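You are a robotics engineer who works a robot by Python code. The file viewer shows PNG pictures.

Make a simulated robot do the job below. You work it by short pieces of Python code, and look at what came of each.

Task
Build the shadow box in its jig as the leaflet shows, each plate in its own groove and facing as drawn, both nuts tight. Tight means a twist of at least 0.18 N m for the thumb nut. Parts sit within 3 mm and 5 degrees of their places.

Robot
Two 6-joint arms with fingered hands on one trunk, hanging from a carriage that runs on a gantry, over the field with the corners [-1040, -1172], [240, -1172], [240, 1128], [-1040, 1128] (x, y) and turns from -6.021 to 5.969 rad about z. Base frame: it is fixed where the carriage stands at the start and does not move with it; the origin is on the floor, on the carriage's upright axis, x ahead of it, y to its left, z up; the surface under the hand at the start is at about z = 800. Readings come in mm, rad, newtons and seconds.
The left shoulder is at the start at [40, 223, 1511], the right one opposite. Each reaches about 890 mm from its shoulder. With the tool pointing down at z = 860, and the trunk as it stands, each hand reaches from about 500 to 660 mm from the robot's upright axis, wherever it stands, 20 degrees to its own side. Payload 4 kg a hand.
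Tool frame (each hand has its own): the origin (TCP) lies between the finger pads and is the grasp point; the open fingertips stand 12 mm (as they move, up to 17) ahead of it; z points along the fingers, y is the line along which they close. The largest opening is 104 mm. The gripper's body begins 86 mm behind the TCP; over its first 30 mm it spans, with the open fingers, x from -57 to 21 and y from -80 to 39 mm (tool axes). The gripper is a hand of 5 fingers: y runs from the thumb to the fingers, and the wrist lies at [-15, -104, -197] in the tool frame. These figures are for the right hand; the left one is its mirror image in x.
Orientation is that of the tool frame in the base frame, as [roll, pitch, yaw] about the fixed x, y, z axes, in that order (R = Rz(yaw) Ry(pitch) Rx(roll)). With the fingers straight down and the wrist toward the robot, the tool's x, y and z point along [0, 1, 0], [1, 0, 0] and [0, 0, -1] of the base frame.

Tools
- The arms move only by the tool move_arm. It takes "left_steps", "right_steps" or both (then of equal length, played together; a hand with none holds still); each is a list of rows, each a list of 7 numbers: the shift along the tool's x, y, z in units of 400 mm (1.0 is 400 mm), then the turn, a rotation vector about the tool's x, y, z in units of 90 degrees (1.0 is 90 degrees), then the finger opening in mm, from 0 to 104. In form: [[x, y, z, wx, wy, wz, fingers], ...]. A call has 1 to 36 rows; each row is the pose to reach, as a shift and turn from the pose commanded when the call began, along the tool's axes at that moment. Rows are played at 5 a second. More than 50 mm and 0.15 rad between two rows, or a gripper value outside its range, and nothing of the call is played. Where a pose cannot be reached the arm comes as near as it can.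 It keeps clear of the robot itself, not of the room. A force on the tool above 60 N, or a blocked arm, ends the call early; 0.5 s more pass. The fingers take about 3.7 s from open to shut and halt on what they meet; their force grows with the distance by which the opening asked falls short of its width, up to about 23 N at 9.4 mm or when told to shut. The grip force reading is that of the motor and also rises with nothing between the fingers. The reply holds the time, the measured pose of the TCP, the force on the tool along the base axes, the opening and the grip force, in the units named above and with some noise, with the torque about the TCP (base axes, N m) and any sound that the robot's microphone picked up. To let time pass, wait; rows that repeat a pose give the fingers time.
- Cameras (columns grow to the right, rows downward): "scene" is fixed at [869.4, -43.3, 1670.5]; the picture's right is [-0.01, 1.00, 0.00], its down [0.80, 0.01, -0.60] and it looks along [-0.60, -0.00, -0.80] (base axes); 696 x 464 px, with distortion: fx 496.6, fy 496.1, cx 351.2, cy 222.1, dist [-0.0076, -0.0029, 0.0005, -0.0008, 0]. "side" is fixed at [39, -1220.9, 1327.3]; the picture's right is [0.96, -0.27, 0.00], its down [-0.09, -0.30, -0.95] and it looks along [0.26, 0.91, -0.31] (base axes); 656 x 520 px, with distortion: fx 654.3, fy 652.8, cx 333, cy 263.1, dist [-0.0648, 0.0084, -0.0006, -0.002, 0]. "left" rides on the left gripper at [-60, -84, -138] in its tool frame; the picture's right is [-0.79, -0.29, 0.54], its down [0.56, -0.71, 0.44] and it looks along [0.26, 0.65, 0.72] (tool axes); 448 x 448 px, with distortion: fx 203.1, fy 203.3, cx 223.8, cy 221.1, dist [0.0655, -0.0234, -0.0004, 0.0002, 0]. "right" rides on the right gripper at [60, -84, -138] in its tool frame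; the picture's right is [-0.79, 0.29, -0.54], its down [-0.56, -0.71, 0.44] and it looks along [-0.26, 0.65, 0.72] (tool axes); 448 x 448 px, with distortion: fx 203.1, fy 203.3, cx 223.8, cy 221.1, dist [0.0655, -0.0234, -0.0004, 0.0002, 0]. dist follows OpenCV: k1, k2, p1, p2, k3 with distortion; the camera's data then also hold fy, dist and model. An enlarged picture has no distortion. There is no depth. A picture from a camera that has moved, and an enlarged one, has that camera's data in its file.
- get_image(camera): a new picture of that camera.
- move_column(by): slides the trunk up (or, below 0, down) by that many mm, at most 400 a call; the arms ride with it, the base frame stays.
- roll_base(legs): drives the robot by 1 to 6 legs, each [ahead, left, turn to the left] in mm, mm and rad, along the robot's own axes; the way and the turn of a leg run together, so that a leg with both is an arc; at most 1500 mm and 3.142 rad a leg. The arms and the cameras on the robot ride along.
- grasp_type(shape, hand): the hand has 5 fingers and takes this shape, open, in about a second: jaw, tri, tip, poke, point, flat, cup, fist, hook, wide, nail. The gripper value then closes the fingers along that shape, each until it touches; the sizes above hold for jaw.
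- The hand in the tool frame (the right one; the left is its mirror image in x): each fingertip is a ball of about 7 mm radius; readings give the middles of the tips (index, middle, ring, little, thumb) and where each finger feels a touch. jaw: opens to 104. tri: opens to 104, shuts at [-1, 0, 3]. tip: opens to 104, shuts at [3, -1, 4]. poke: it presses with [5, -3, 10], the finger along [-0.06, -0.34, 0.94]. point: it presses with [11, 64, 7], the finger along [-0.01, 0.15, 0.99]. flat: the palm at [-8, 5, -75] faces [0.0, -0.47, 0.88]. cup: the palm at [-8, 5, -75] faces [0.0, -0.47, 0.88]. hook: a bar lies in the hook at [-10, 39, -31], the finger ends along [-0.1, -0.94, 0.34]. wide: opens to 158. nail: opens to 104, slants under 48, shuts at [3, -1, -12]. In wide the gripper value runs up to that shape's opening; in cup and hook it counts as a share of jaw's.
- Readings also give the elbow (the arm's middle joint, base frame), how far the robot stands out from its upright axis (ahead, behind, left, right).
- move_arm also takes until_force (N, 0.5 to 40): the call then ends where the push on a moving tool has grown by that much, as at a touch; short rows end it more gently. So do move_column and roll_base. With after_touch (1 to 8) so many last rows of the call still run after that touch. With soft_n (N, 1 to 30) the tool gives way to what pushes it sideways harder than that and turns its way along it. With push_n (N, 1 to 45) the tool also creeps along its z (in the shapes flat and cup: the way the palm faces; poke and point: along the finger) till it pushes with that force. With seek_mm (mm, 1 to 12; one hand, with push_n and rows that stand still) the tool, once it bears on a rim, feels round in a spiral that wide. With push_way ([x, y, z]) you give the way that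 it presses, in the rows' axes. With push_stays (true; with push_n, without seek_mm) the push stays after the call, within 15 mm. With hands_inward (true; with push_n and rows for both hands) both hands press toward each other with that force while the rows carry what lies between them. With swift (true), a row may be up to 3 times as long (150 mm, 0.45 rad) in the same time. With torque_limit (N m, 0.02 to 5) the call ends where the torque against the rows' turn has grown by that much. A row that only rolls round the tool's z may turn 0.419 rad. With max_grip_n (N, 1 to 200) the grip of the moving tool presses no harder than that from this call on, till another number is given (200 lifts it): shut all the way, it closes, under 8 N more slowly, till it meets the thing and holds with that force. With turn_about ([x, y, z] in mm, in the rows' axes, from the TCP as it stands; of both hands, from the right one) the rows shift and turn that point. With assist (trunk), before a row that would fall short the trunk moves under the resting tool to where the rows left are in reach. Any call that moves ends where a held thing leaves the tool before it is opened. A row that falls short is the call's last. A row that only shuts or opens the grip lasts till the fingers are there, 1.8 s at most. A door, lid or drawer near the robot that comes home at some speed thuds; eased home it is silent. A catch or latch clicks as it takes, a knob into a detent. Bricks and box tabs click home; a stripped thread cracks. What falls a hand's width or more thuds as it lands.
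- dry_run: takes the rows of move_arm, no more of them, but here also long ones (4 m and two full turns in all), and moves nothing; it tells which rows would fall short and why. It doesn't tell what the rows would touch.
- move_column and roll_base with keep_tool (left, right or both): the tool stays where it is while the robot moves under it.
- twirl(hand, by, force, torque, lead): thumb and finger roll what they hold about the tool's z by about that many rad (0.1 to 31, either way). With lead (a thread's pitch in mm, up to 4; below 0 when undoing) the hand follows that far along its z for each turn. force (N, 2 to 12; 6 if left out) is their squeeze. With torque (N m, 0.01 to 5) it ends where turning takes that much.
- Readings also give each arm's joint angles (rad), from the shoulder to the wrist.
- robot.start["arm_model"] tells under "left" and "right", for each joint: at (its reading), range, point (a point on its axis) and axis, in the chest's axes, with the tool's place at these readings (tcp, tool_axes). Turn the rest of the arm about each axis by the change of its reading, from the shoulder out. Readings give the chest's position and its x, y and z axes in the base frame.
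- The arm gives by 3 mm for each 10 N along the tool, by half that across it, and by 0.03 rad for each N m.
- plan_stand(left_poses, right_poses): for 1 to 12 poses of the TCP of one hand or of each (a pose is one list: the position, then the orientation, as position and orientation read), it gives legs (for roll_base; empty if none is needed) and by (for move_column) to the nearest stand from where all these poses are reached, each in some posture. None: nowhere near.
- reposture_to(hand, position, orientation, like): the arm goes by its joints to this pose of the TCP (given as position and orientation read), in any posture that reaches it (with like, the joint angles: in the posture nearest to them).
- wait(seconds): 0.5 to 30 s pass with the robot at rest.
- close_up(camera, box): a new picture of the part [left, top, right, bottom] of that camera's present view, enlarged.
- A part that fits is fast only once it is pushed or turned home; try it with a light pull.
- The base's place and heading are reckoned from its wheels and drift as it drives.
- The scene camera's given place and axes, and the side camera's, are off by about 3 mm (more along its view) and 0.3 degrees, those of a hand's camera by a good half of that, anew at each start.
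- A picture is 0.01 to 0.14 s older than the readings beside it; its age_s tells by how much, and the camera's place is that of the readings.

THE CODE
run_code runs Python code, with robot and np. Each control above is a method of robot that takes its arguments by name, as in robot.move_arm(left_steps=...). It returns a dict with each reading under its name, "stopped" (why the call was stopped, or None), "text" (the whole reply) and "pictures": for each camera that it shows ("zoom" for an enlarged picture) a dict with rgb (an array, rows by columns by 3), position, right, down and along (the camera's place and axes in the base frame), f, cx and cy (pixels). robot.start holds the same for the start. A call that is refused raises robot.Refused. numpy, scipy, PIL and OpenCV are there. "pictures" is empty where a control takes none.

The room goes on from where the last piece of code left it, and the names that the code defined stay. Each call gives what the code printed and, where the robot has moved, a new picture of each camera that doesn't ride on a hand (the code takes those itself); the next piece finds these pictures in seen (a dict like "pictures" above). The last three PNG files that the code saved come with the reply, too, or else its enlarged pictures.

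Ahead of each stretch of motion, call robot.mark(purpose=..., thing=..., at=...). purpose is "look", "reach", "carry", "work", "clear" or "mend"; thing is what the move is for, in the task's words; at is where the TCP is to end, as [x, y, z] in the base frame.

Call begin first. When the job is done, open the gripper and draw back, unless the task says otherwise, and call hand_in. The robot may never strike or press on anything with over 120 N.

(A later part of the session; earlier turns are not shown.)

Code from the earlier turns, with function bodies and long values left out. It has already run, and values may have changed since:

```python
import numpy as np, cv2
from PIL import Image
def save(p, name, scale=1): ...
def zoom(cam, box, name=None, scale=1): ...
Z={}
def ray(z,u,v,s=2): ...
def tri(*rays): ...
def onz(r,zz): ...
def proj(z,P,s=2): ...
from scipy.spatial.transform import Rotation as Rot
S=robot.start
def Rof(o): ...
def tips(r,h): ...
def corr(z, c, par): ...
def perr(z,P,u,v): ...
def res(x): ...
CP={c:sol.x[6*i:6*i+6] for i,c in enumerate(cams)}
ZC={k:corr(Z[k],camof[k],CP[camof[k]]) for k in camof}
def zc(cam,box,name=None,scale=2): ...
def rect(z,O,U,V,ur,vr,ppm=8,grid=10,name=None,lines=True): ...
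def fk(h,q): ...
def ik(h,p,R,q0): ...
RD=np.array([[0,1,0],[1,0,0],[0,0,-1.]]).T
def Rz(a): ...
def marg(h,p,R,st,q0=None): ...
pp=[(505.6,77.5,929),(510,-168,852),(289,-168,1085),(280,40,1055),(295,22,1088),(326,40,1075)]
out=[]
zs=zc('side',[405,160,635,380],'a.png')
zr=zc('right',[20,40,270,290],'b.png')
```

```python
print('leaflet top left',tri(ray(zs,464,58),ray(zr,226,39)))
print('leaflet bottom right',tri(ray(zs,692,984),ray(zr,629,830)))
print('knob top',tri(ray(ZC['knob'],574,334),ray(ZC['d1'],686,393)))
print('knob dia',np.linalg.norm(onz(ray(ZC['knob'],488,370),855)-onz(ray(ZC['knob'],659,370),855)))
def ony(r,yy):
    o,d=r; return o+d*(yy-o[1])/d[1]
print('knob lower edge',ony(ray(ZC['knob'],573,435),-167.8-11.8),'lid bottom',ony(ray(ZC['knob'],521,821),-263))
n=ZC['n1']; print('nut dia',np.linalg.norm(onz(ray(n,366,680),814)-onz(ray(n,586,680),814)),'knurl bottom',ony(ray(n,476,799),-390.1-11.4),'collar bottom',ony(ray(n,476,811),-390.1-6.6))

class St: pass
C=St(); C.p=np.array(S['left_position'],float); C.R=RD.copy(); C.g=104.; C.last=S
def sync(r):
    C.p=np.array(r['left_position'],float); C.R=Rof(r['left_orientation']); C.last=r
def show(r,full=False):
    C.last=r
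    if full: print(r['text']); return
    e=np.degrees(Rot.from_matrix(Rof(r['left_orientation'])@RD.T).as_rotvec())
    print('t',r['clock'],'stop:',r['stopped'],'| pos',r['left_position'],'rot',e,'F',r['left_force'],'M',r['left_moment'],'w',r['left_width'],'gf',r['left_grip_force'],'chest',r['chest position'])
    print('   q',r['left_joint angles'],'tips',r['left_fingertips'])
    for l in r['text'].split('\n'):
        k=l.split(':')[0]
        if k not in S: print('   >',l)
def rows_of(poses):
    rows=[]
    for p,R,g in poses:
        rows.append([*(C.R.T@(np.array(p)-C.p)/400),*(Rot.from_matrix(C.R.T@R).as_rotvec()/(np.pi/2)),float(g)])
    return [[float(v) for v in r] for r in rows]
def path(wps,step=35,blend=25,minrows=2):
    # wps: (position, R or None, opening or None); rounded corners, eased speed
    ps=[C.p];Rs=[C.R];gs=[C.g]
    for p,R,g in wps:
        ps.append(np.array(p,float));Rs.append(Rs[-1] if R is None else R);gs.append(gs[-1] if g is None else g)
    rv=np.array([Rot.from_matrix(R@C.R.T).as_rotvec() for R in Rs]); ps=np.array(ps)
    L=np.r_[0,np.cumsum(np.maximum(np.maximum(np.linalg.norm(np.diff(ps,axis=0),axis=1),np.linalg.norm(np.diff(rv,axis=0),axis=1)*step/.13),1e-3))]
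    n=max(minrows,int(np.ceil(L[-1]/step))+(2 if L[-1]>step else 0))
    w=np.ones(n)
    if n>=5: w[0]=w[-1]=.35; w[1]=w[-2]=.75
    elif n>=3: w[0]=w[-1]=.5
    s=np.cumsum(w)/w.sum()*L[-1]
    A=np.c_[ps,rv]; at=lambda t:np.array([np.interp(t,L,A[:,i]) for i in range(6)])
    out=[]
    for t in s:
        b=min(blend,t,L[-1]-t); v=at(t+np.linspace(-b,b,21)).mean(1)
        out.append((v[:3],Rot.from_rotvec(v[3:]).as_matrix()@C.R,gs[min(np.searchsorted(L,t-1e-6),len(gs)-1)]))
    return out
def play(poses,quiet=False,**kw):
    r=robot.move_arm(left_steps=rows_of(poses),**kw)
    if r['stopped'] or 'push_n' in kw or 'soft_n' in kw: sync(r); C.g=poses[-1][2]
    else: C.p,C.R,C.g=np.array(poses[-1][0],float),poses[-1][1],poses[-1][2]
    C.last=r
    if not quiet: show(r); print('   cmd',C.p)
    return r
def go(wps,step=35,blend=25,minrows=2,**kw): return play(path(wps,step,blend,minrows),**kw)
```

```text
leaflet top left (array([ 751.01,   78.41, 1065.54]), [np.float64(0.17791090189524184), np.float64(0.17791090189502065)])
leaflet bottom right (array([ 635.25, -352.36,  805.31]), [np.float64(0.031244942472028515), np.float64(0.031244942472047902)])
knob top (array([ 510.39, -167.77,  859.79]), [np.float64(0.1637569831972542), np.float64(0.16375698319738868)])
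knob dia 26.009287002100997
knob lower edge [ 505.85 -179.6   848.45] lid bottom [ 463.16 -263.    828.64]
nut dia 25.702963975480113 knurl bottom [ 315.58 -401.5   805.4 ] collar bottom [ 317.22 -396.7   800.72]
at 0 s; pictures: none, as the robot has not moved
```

```python
robot.mark(purpose='reach',thing='sky plate',at=[550.6,77.5,929.5])
r=robot.grasp_type(shape='tri',hand='left'); show(r)
r=robot.roll_base(legs=[[-34,-139,0]]); show(r,True); sync(r)
Z['t1']=zc('side',[350,150,460,260],'a.png')
r2=robot.get_image(camera='left'); save(r2['pictures']['left'],'b.png',2)
Z['t2']=zc('scene',[360,270,520,400],'c.png')
for k in ('t1','t2'): print(proj(Z[k],tips(r,'left')).round())
```

```text
t 0.9 stop: None | pos [585.1, 216.4, 980.8] rot [ 0.   -0.03  0.07] F [0.2, 0.7, -0.1] M [0.01, -0.02, 0.02] w 103.8 gf 0.1 chest [-0.6, -0.0, 1510.2]
   q [0.293, -0.122, 0.0, 1.321, -0.14, -0.97, 0.038] tips [[-11.2, 58.2, 3.6], [10.8, 59.2, 4.0], [25.3, -7.3, -50.7], [42.0, -9.6, -56.1], [-0.1, -58.6, 2.8]]
clock: 2.5
left_position: [549.5, 77.9, 980.8]
left_orientation: [3.141, 0.0, 1.572]
left_force: [-0.1, 0.1, 1.1]
left_moment: [0.01, -0.02, -0.01]
left_width: 103.8
left_grip_force: 0.0
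left_shape: tri
left_fingertips: [[-11.2, 58.2, 3.6], [10.8, 59.2, 4.0], [26.0, -6.3, -55.0], [42.5, -9.2, -61.3], [0.2, -59.4, 1.5]]
left_joint angles: [0.295, -0.122, 0.0, 1.321, -0.14, -0.97, 0.038]
left_elbow: [135.0, 43.1, 1194.7]
right_position: [429.3, -379.1, 1188.2]
right_orientation: [3.14, -0.002, 1.571]
right_force: [0.3, 0.4, 0.2]
right_moment: [0.0, 0.03, -0.01]
right_width: 103.6
right_grip_force: 0.0
right_shape: jaw
right_fingertips: [[11.0, 58.1, 2.8], [-9.8, 58.8, 4.3], [-31.2, 59.5, -0.2], [-55.6, 54.6, -18.6], [0.0, -59.0, 1.9]]
right_joint angles: [0.185, 0.483, 0.0, 2.155, -2.71, 1.634, -2.882]
right_elbow: [93.6, -519.3, 1216.1]
trunk travel left (down, up): [-684.0, 116.0]
robot x, y, heading: [-35.8, -139.8, -0.002]
stands out: [660.0, 94.0, 285.0, 454.0]
chest position: [-34.1, -138.1, 1510.6]
chest axes: [[1.0, -0.0001, 0.0], [0.0001, 1.0, -0.0002], [0.0, 0.0002, 1.0]]
[[816. 617.]
 [782. 596.]
 [506. 354.]
 [471. 314.]
 [323. 631.]]
[[612. 715.]
 [721. 720.]
 [803. 293.]
 [890. 266.]
 [616. 195.]]
at 2 s; pictures: scene, side, a.png, b.png, c.png
```

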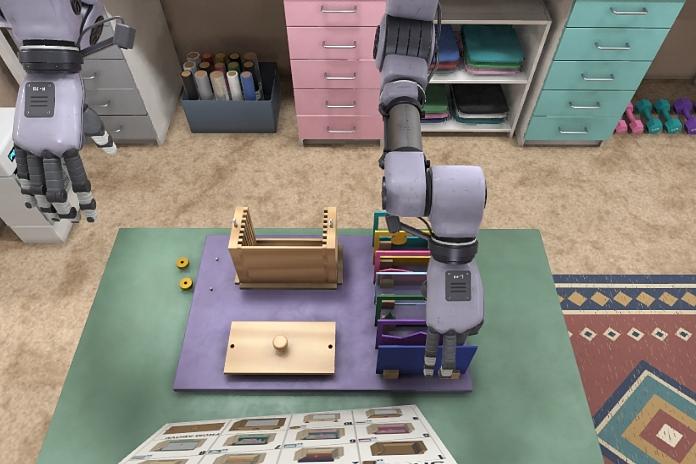

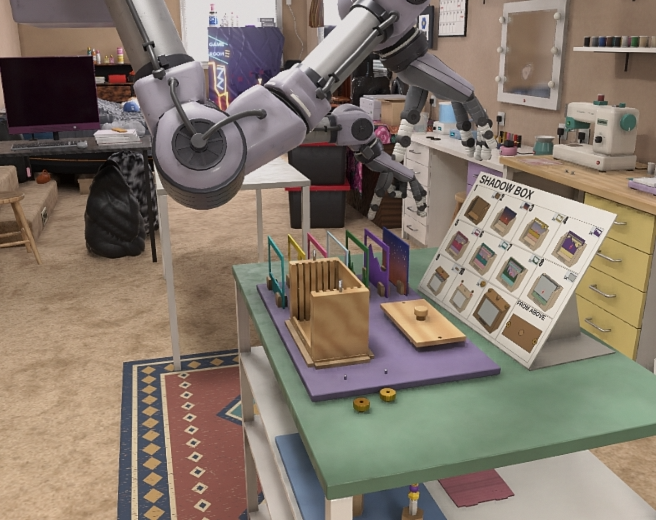

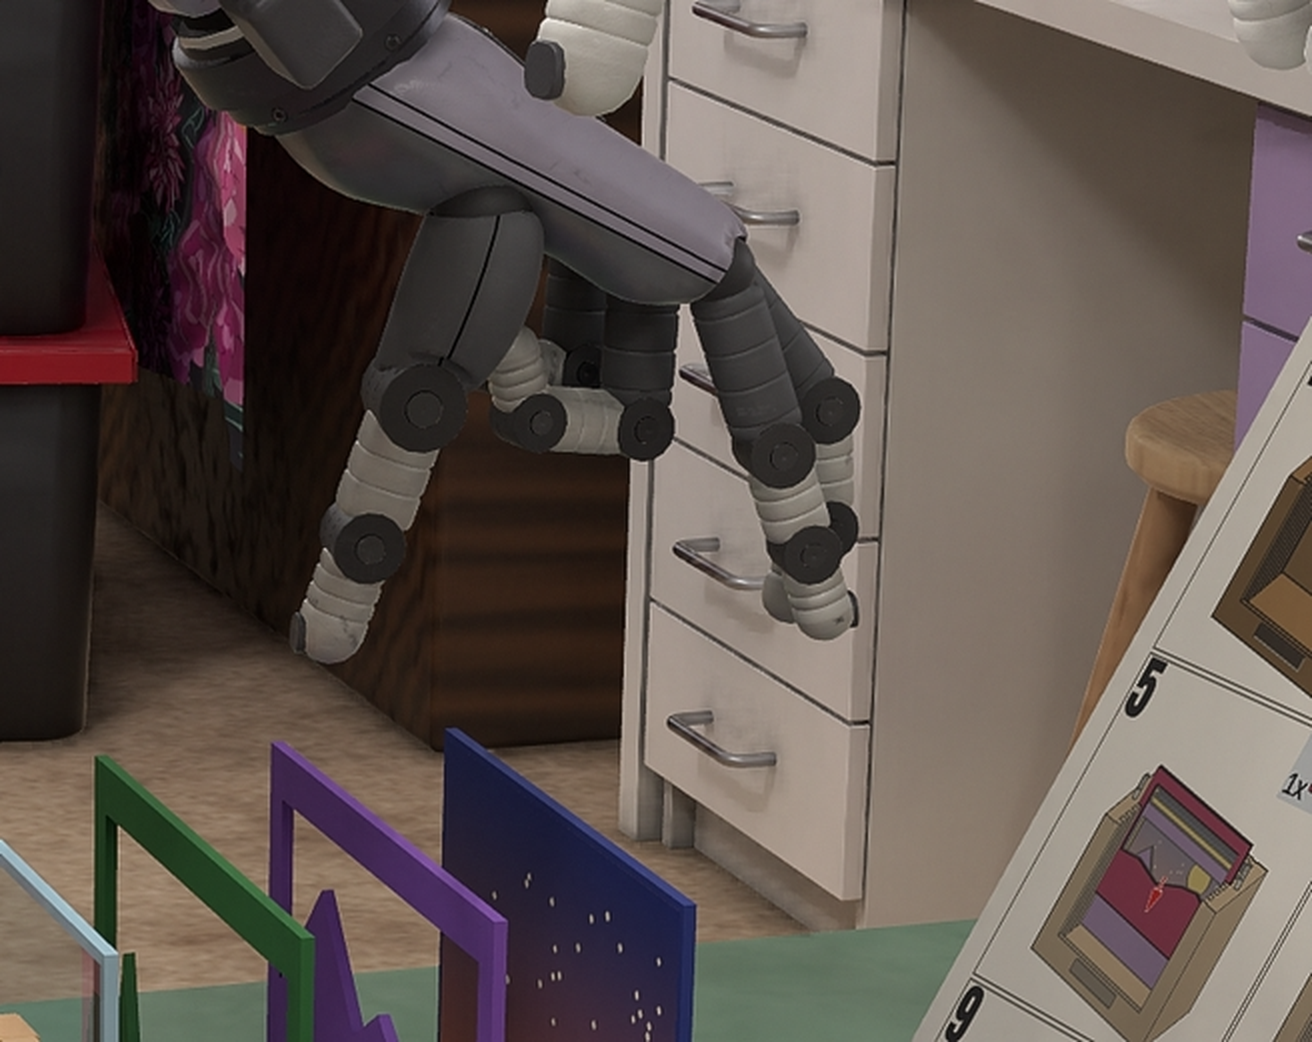

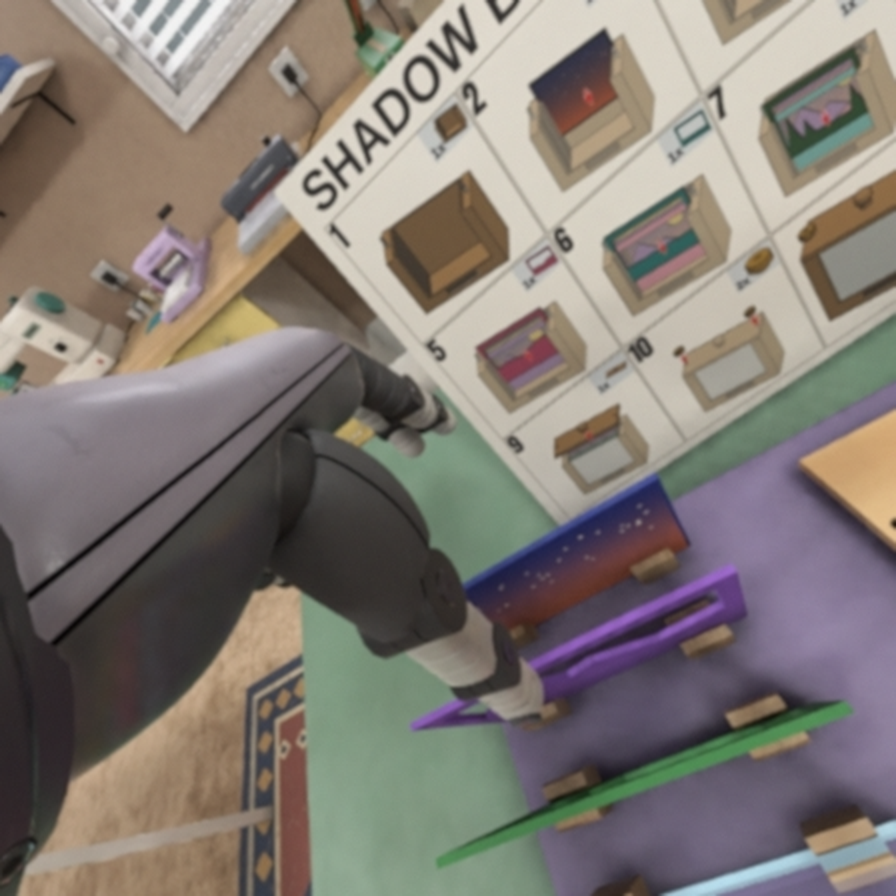

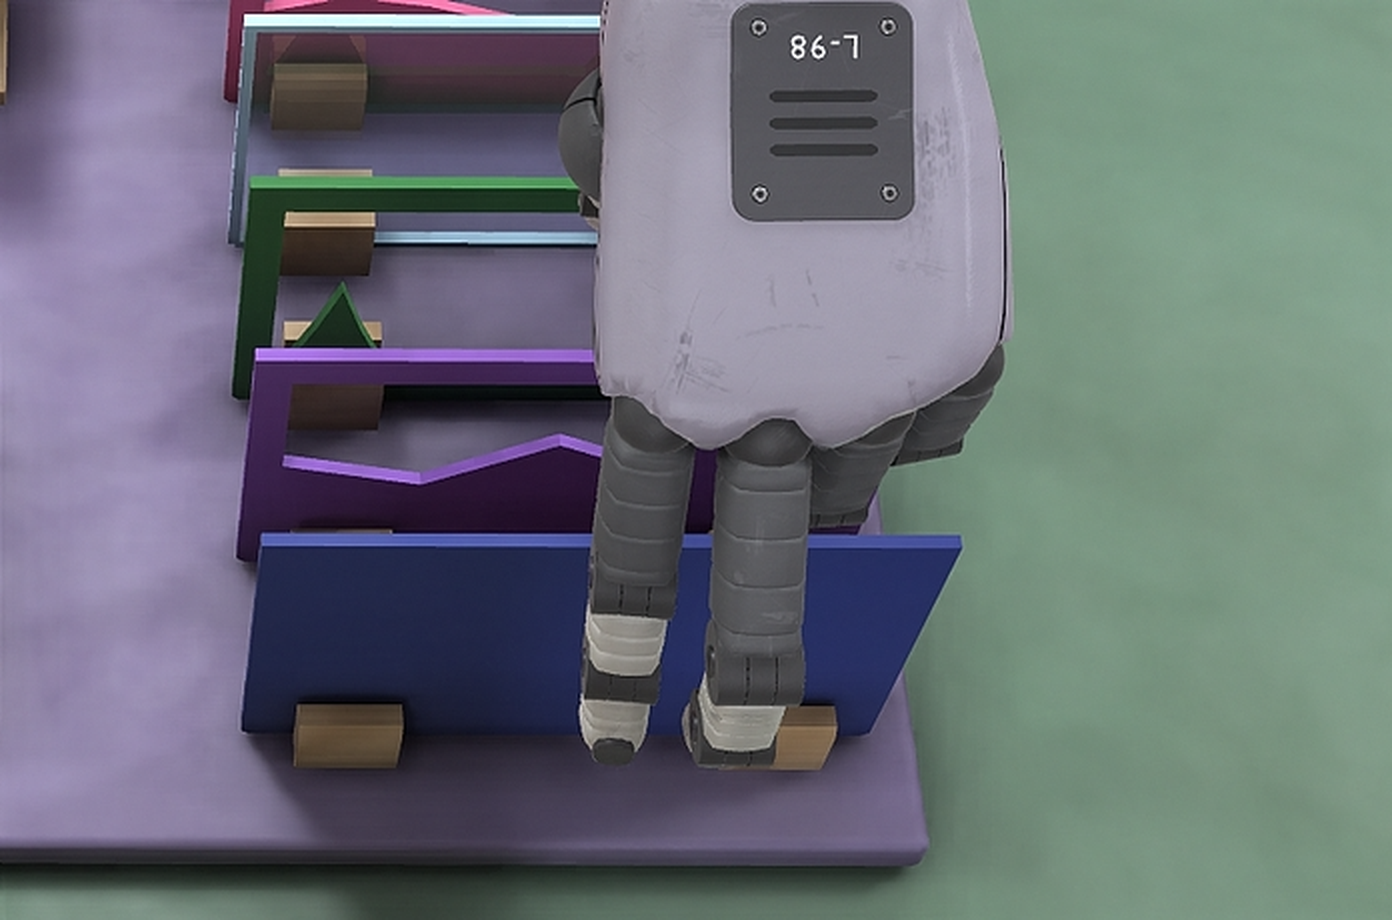

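```python
C.p=np.array([551.2,77.6,980.8]); C.R=RD.copy()
ps=[(C.p+(np.array([550.8,77.5,948])-C.p)*t,RD,22) for t in np.linspace(0,1,15)[1:]]
r=play(ps)
def look_tips(r,names=('a.png','c.png')):
    out=[]
    for cam,nm in zip(('side','scene'),names):
        z0=corr(seen[cam] if 'seen' in globals() else S['pictures'][cam],cam,CP[cam]); c=proj(z0,np.array(r['left_position'])+[0,0,10],1)
        w,h=(55,44) if cam=='side' else (60,40)
        z=zc(cam,[int(c[0]-w),int(c[1]-h),int(c[0]+w),int(c[1]+h)]); im=cv2.resize(np.asarray(z['rgb']).astype(np.uint8),None,fx=2,fy=2,interpolation=cv2.INTER_CUBIC)
        for t in tips(r,'left')[[0,1,4]]:
            u=proj(z,t); cv2.circle(im,(int(round(u[0])),int(round(u[1]))),int(7*2*z['f']/((t-z['position'])@z['along'])),(255,0,0),1)
        if nm: Image.fromarray(im).save(nm)
        out.append(z)
    return out
look_tips(r)
```

```text
t 5.5 stop: None | pos [549.4, 75.8, 949.0] rot [ 0.   -0.03  0.07] F [-0.1, 0.0, 0.7] M [0.01, -0.01, -0.01] w 22.8 gf 0.1 chest [-34.3, -138.6, 1510.6]
   q [0.302, -0.113, 0.0, 1.203, -0.143, -0.862, 0.056] tips [[-6.7, 17.8, 5.2], [9.8, 19.4, 3.3], [26.0, -6.3, -55.0], [42.5, -9.5, -62.3], [-0.4, -19.2, 3.2]]
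   > left joints allow a turn about the tool's z of: [1.396, -1.571]
   cmd [550.8  77.5 948. ]
at 6 s; pictures: scene, side, a.png, c.png
```

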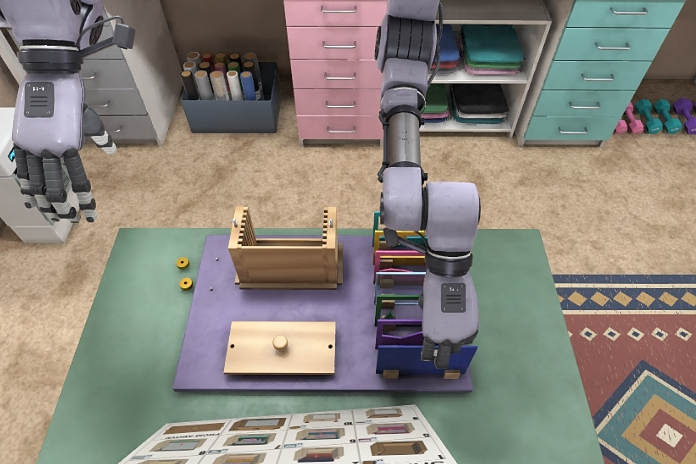

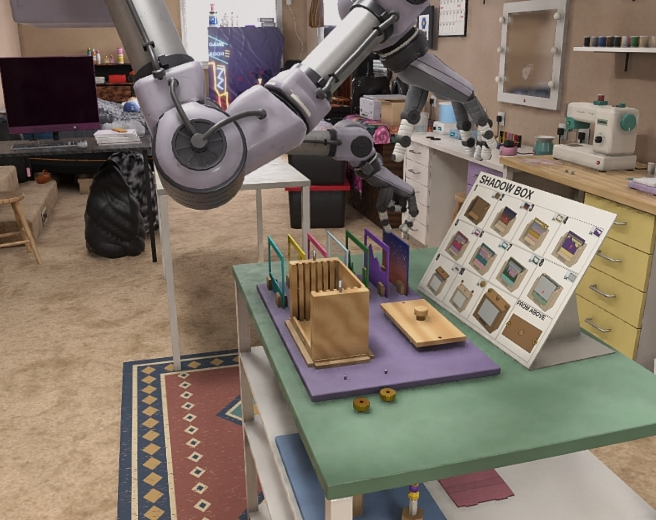

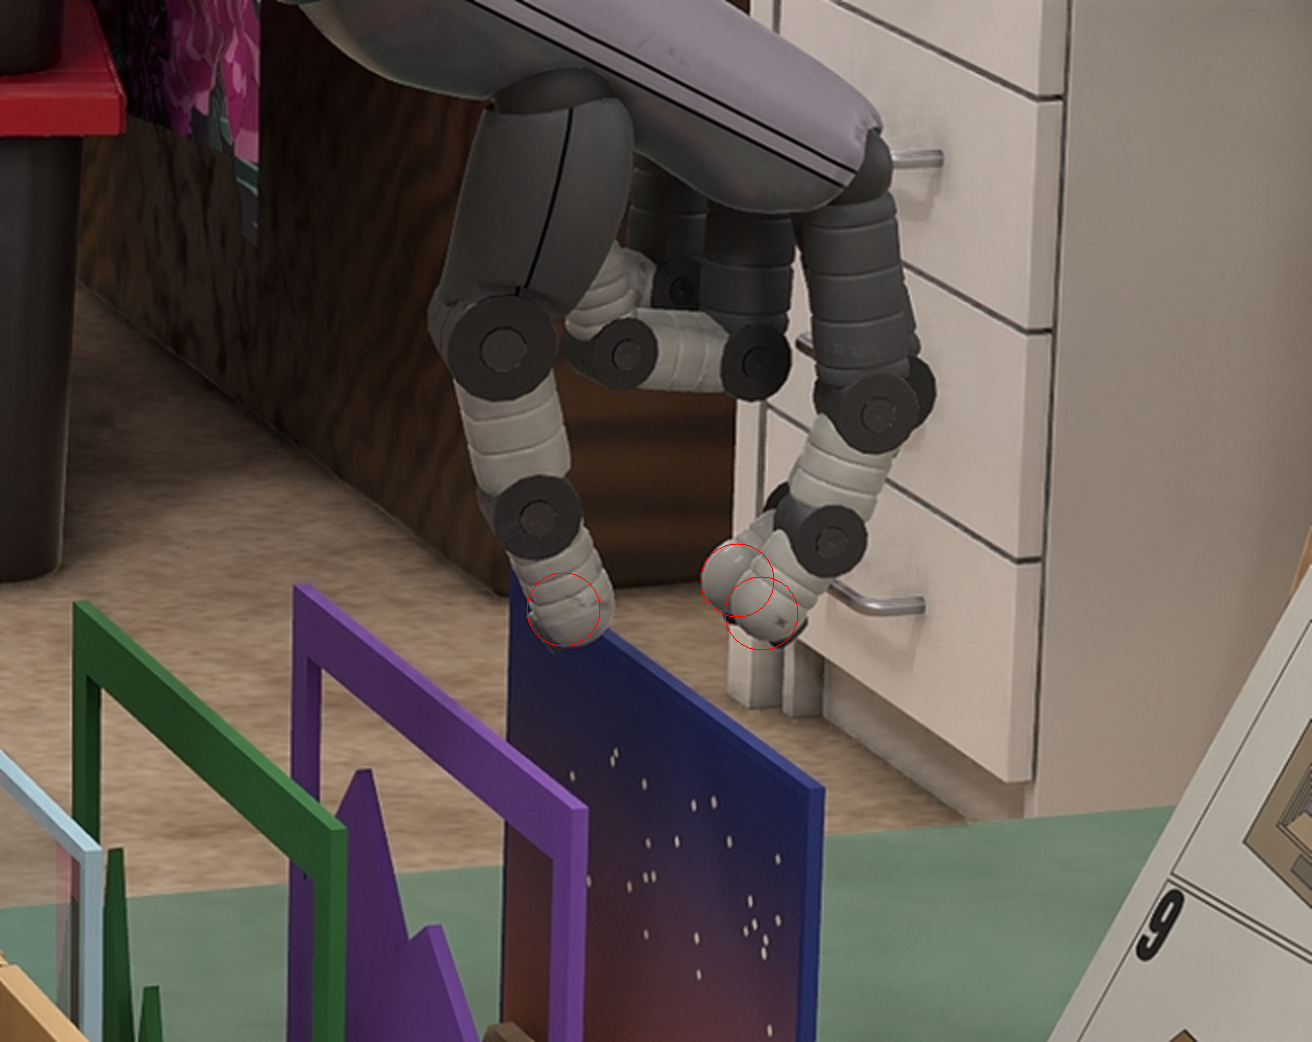

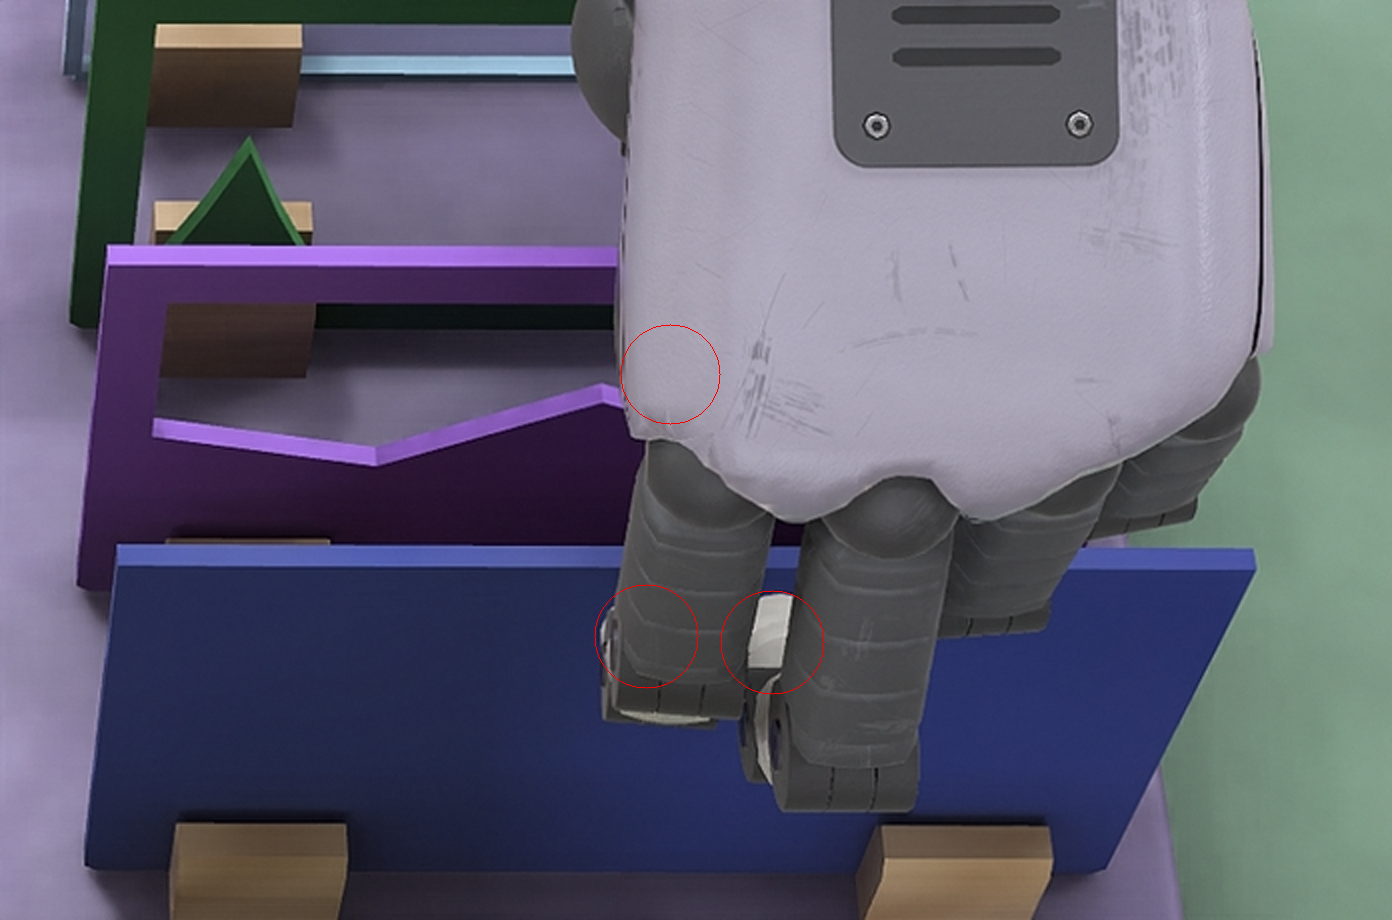

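```python
g=np.array([550.6,77.5,928.8])
ps=path([(g,RD,22)],step=12)+[(g,RD,0)]*2
r=play(ps,max_grip_n=12)
show(r,True)
look_tips(r)
```

```text
t 8.7 stop: None | pos [549.0, 76.7, 929.6] rot [ 0.   -0.03  0.07] F [0.8, -0.4, 0.3] M [-0.01, 0.0, -0.02] w 0.0 gf 12.0 chest [-34.3, -138.6, 1510.6]
   q [0.311, -0.108, 0.0, 1.124, -0.145, -0.792, 0.068] tips [[-6.4, 6.8, 4.2], [10.0, 5.8, 2.7], [26.1, -7.4, -63.1], [41.3, -10.0, -67.1], [0.3, -6.7, 2.9]]
   > left_mean force: [-0.33, -0.18, 0.1]
   > left_touch: [[-6.5, 0.7, 4.6], [9.6, 0.1, 3.1], -, -, [0.7, -1.6, 3.0]]
   > right_mean force: [0.02, -0.02, 0.31]
   > left joints allow a turn about the tool's z of: [1.222, -1.396]
   cmd [550.6  77.5 928.8]
clock: 8.7
left_position: [549.0, 76.7, 929.6]
left_orientation: [3.141, 0.0, 1.572]
left_force: [0.8, -0.4, 0.3]
left_mean force: [-0.33, -0.18, 0.1]
left_moment: [-0.01, 0.0, -0.02]
left_width: 0.0
left_grip_force: 12.0
left_shape: tri
left_fingertips: [[-6.4, 6.8, 4.2], [10.0, 5.8, 2.7], [26.1, -7.4, -63.1], [41.3, -10.0, -67.1], [0.3, -6.7, 2.9]]
left_touch: [[-6.5, 0.7, 4.6], [9.6, 0.1, 3.1], -, -, [0.7, -1.6, 3.0]]
left_joint angles: [0.311, -0.108, 0.0, 1.124, -0.145, -0.792, 0.068]
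left_elbow: [142.5, 45.5, 1197.2]
right_position: [429.3, -379.5, 1188.3]
right_orientation: [3.14, -0.002, 1.571]
right_force: [0.2, -0.3, 0.2]
right_mean force: [0.02, -0.02, 0.31]
right_moment: [0.0, -0.02, 0.02]
right_width: 103.6
right_grip_force: 0.1
right_shape: jaw
right_fingertips: [[11.0, 58.1, 2.8], [-9.8, 58.8, 4.3], [-31.2, 59.5, -0.2], [-55.6, 54.6, -18.6], [0.0, -59.0, 1.9]]
right_joint angles: [0.185, 0.483, 0.0, 2.155, -2.71, 1.634, -2.882]
right_elbow: [93.6, -519.3, 1216.1]
left joints allow a turn about the tool's z of: [1.222, -1.396]
trunk travel left (down, up): [-684.0, 116.0]
robot x, y, heading: [-31.9, -139.7, -0.001]
stands out: [631.0, 94.0, 284.0, 454.0]
chest position: [-34.3, -138.6, 1510.6]
chest axes: [[1.0, -0.0001, 0.0], [0.0001, 1.0, 0.0], [0.0, 0.0, 1.0]]
at 9 s; pictures: scene, side, a.png, c.png
```

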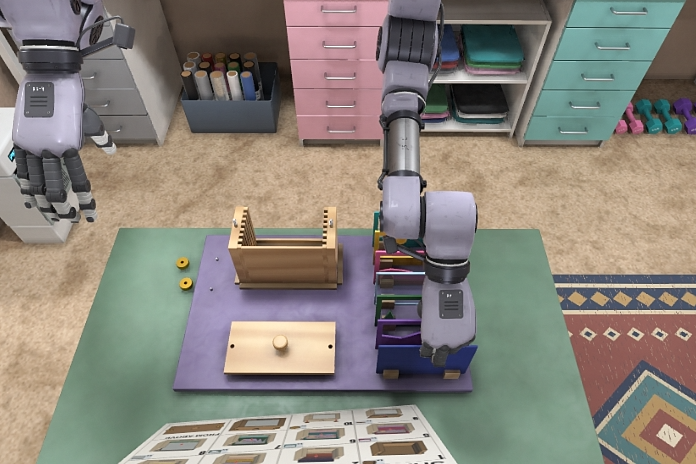

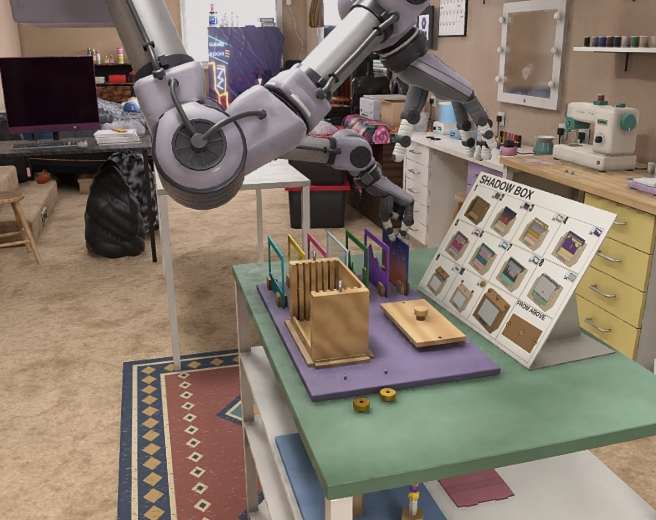

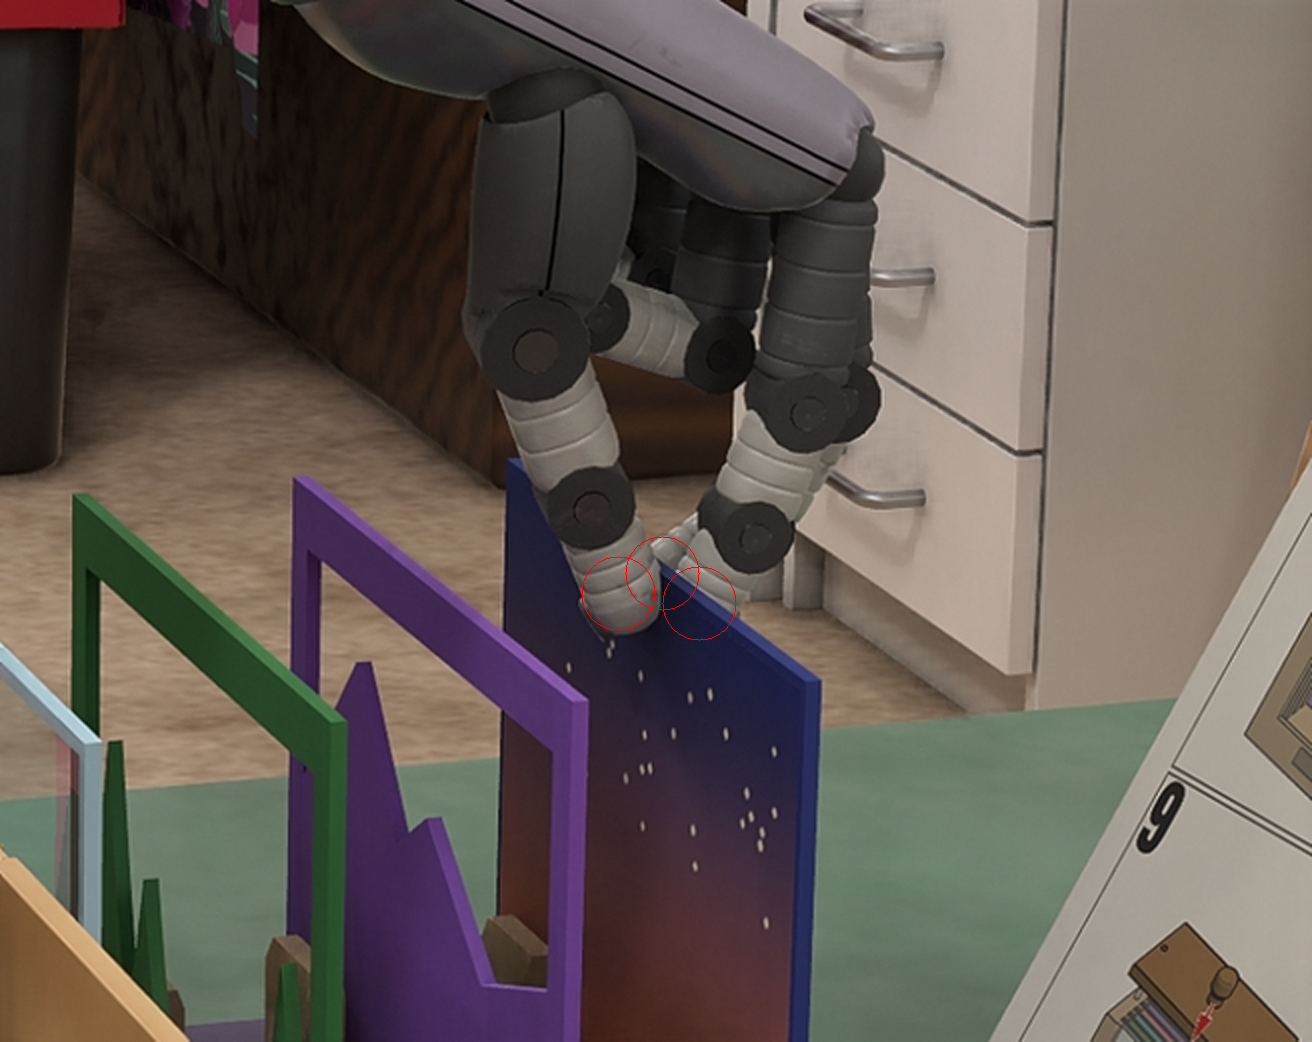

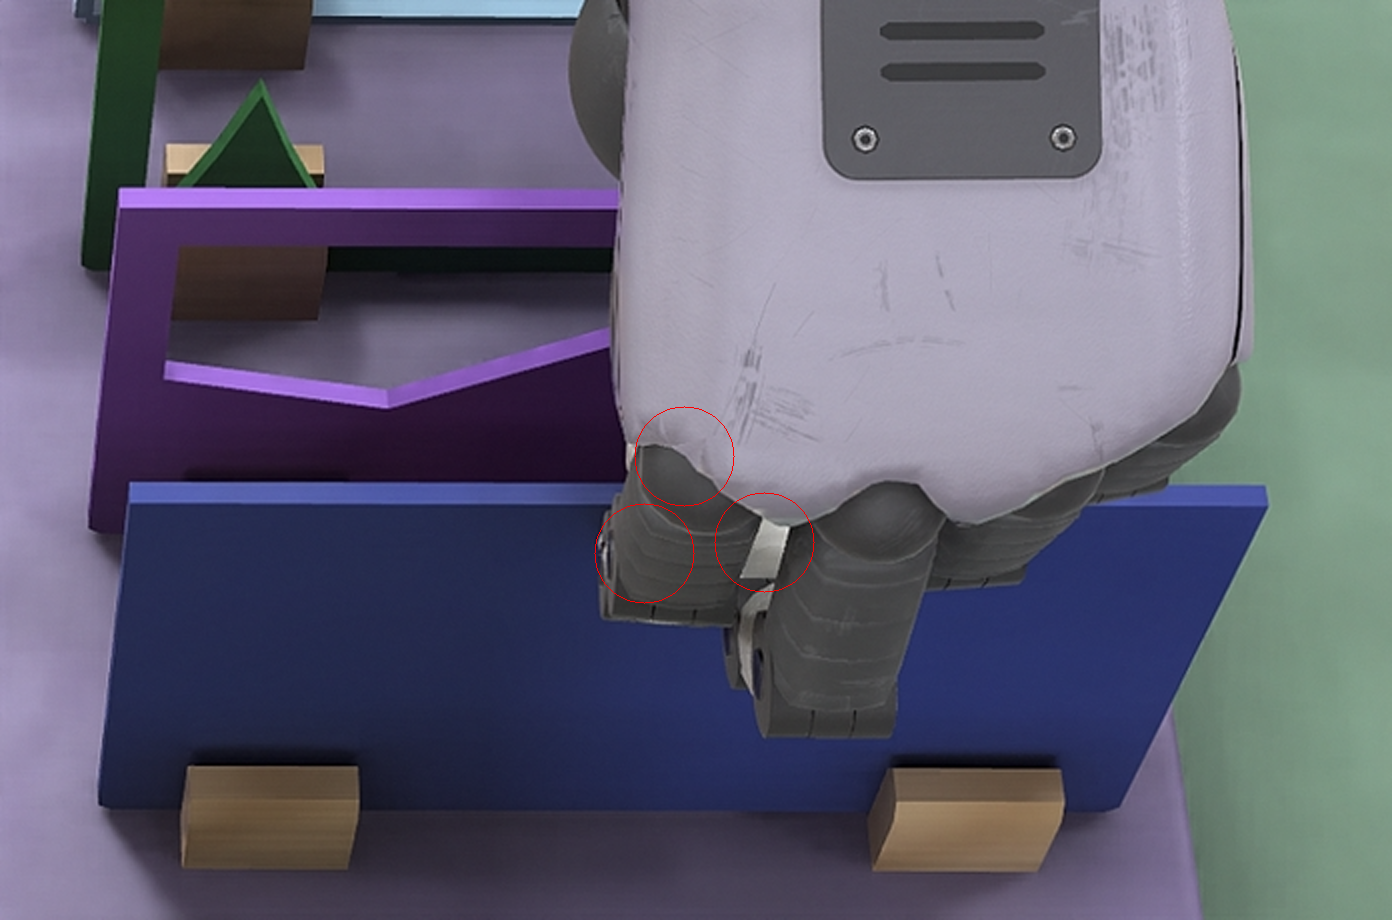

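```python
for st in [(-92,-405,0,0),(-100,-405,0,0),(-90,-415,0,0)]:
    print(st)
    for p in [(505.6,77.5,929),(510,-168,855),(289,-168,1085),(280,40,1055),(295,22,1088),(326,40,1075)]: print('  ',p,marg('left',p,RD,st))
robot.mark(purpose='carry',thing='sky plate',at=[361.1,-167.8,958])
r=go([([550.6,77.5,1088],None,0)],step=25)
def view(cam,Pw,w,h,name=None):
    z0=corr(S['pictures'][cam],cam,CP[cam]); c=proj(z0,Pw,1)
    return zc(cam,[int(c[0]-w),int(c[1]-h),int(c[0]+w),int(c[1]+h)],name)
za=view('side',C.p-[0,0,55],56,45,'a.png'); zb=view('scene',C.p-[0,0,55],75,50,'c.png')
r2=robot.get_image(camera='left'); save(r2['pictures']['left'],'b.png',2)
```

```text
(-92, -405, 0, 0)
   (505.6, 77.5, 929) (np.float64(0.5908139796547625), array([ 0.6 ,  0.37,  0.  ,  0.63,  0.61, -0.67, -0.49]))
   (510, -168, 855) (np.float64(0.348696886167536), array([ 0.53, -0.05,  0.  ,  0.5 , -0.14, -0.4 ,  0.12]))
   (289, -168, 1085) (np.float64(0.20367614364240227), array([-0.22, -0.2 ,  0.  ,  2.27, -0.13, -1.4 , -0.13]))
   (280, 40, 1055) (np.float64(0.45622782770019255), array([-0.56,  0.96,  0.  ,  2.06,  0.44, -0.75,  0.59]))
   (295, 22, 1088) (np.float64(0.37153430531531395), array([-0.51,  0.98,  0.  ,  2.14,  0.46, -0.87,  0.63]))
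   (326, 40, 1075) (np.float64(0.49817637669183235), array([-0.33,  0.85,  0.  ,  2.02,  0.55, -0.94,  0.41]))
(-100, -405, 0, 0)
   (505.6, 77.5, 929) (np.float64(0.46975775679985043), array([ 0.67,  0.36,  0.  ,  0.5 ,  0.63, -0.63, -0.55]))
   (510, -168, 855) (np.float64(0.3384278310054204), array([ 0.6 , -0.05,  0.  ,  0.37, -0.16, -0.33,  0.15]))
   (289, -168, 1085) (np.float64(0.2095243687136861), array([-0.2 , -0.19,  0.  ,  2.25, -0.13, -1.4 , -0.12]))
   (280, 40, 1055) (np.float64(0.4687722140732471), array([-0.51,  0.92,  0.  ,  2.04,  0.47, -0.79,  0.54]))
   (295, 22, 1088) (np.float64(0.3862422434661017), array([-0.45,  0.93,  0.  ,  2.13,  0.48, -0.91,  0.57]))
   (326, 40, 1075) (np.float64(0.5176581908407187), array([-0.29,  0.82,  0.  ,  2.  ,  0.56, -0.97,  0.37]))
(-90, -415, 0, 0)
   (505.6, 77.5, 929) (np.float64(0.5442199592473413), array([ 0.62,  0.38,  0.  ,  0.58,  0.65, -0.66, -0.53]))
   (510, -168, 855) (np.float64(0.3640080793039774), array([ 0.52, -0.04,  0.  ,  0.53, -0.09, -0.41,  0.08]))
   (289, -168, 1085) (np.float64(0.2326492867119394), array([-0.23, -0.14,  0.  ,  2.28, -0.09, -1.4 , -0.09]))
   (280, 40, 1055) (np.float64(0.47446768376126913), array([-0.6 ,  1.01,  0.  ,  2.04,  0.44, -0.7 ,  0.64]))
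   (295, 22, 1088) (np.float64(0.3889358536797167), array([-0.56,  1.06,  0.  ,  2.12,  0.46, -0.79,  0.7 ]))
   (326, 40, 1075) (np.float64(0.511533525780894), array([-0.36,  0.9 ,  0.  ,  2.  ,  0.57, -0.89,  0.43]))
t 11.0 stop: None | pos [549.6, 77.0, 1089.7] rot [ 0.   -0.09  0.07] F [0.0, -0.3, -0.2] M [0.01, 0.0, -0.02] w 0.0 gf 3.2 chest [-34.2, -138.6, 1510.6]
   q [0.335, -0.154, 0.0, 1.614, -0.152, -1.302, -0.005] tips [[-6.0, 4.4, 3.5], [9.6, 3.9, 1.8], [26.9, -3.6, -66.7], [43.9, -6.5, -71.7], [0.3, -5.4, 2.6]]
   > left joints allow a turn about the tool's z of: [2.094, -0.175]
   cmd [ 550.6   77.5 1088. ]
at 11 s; pictures: scene, side, a.png, c.png, b.png
```

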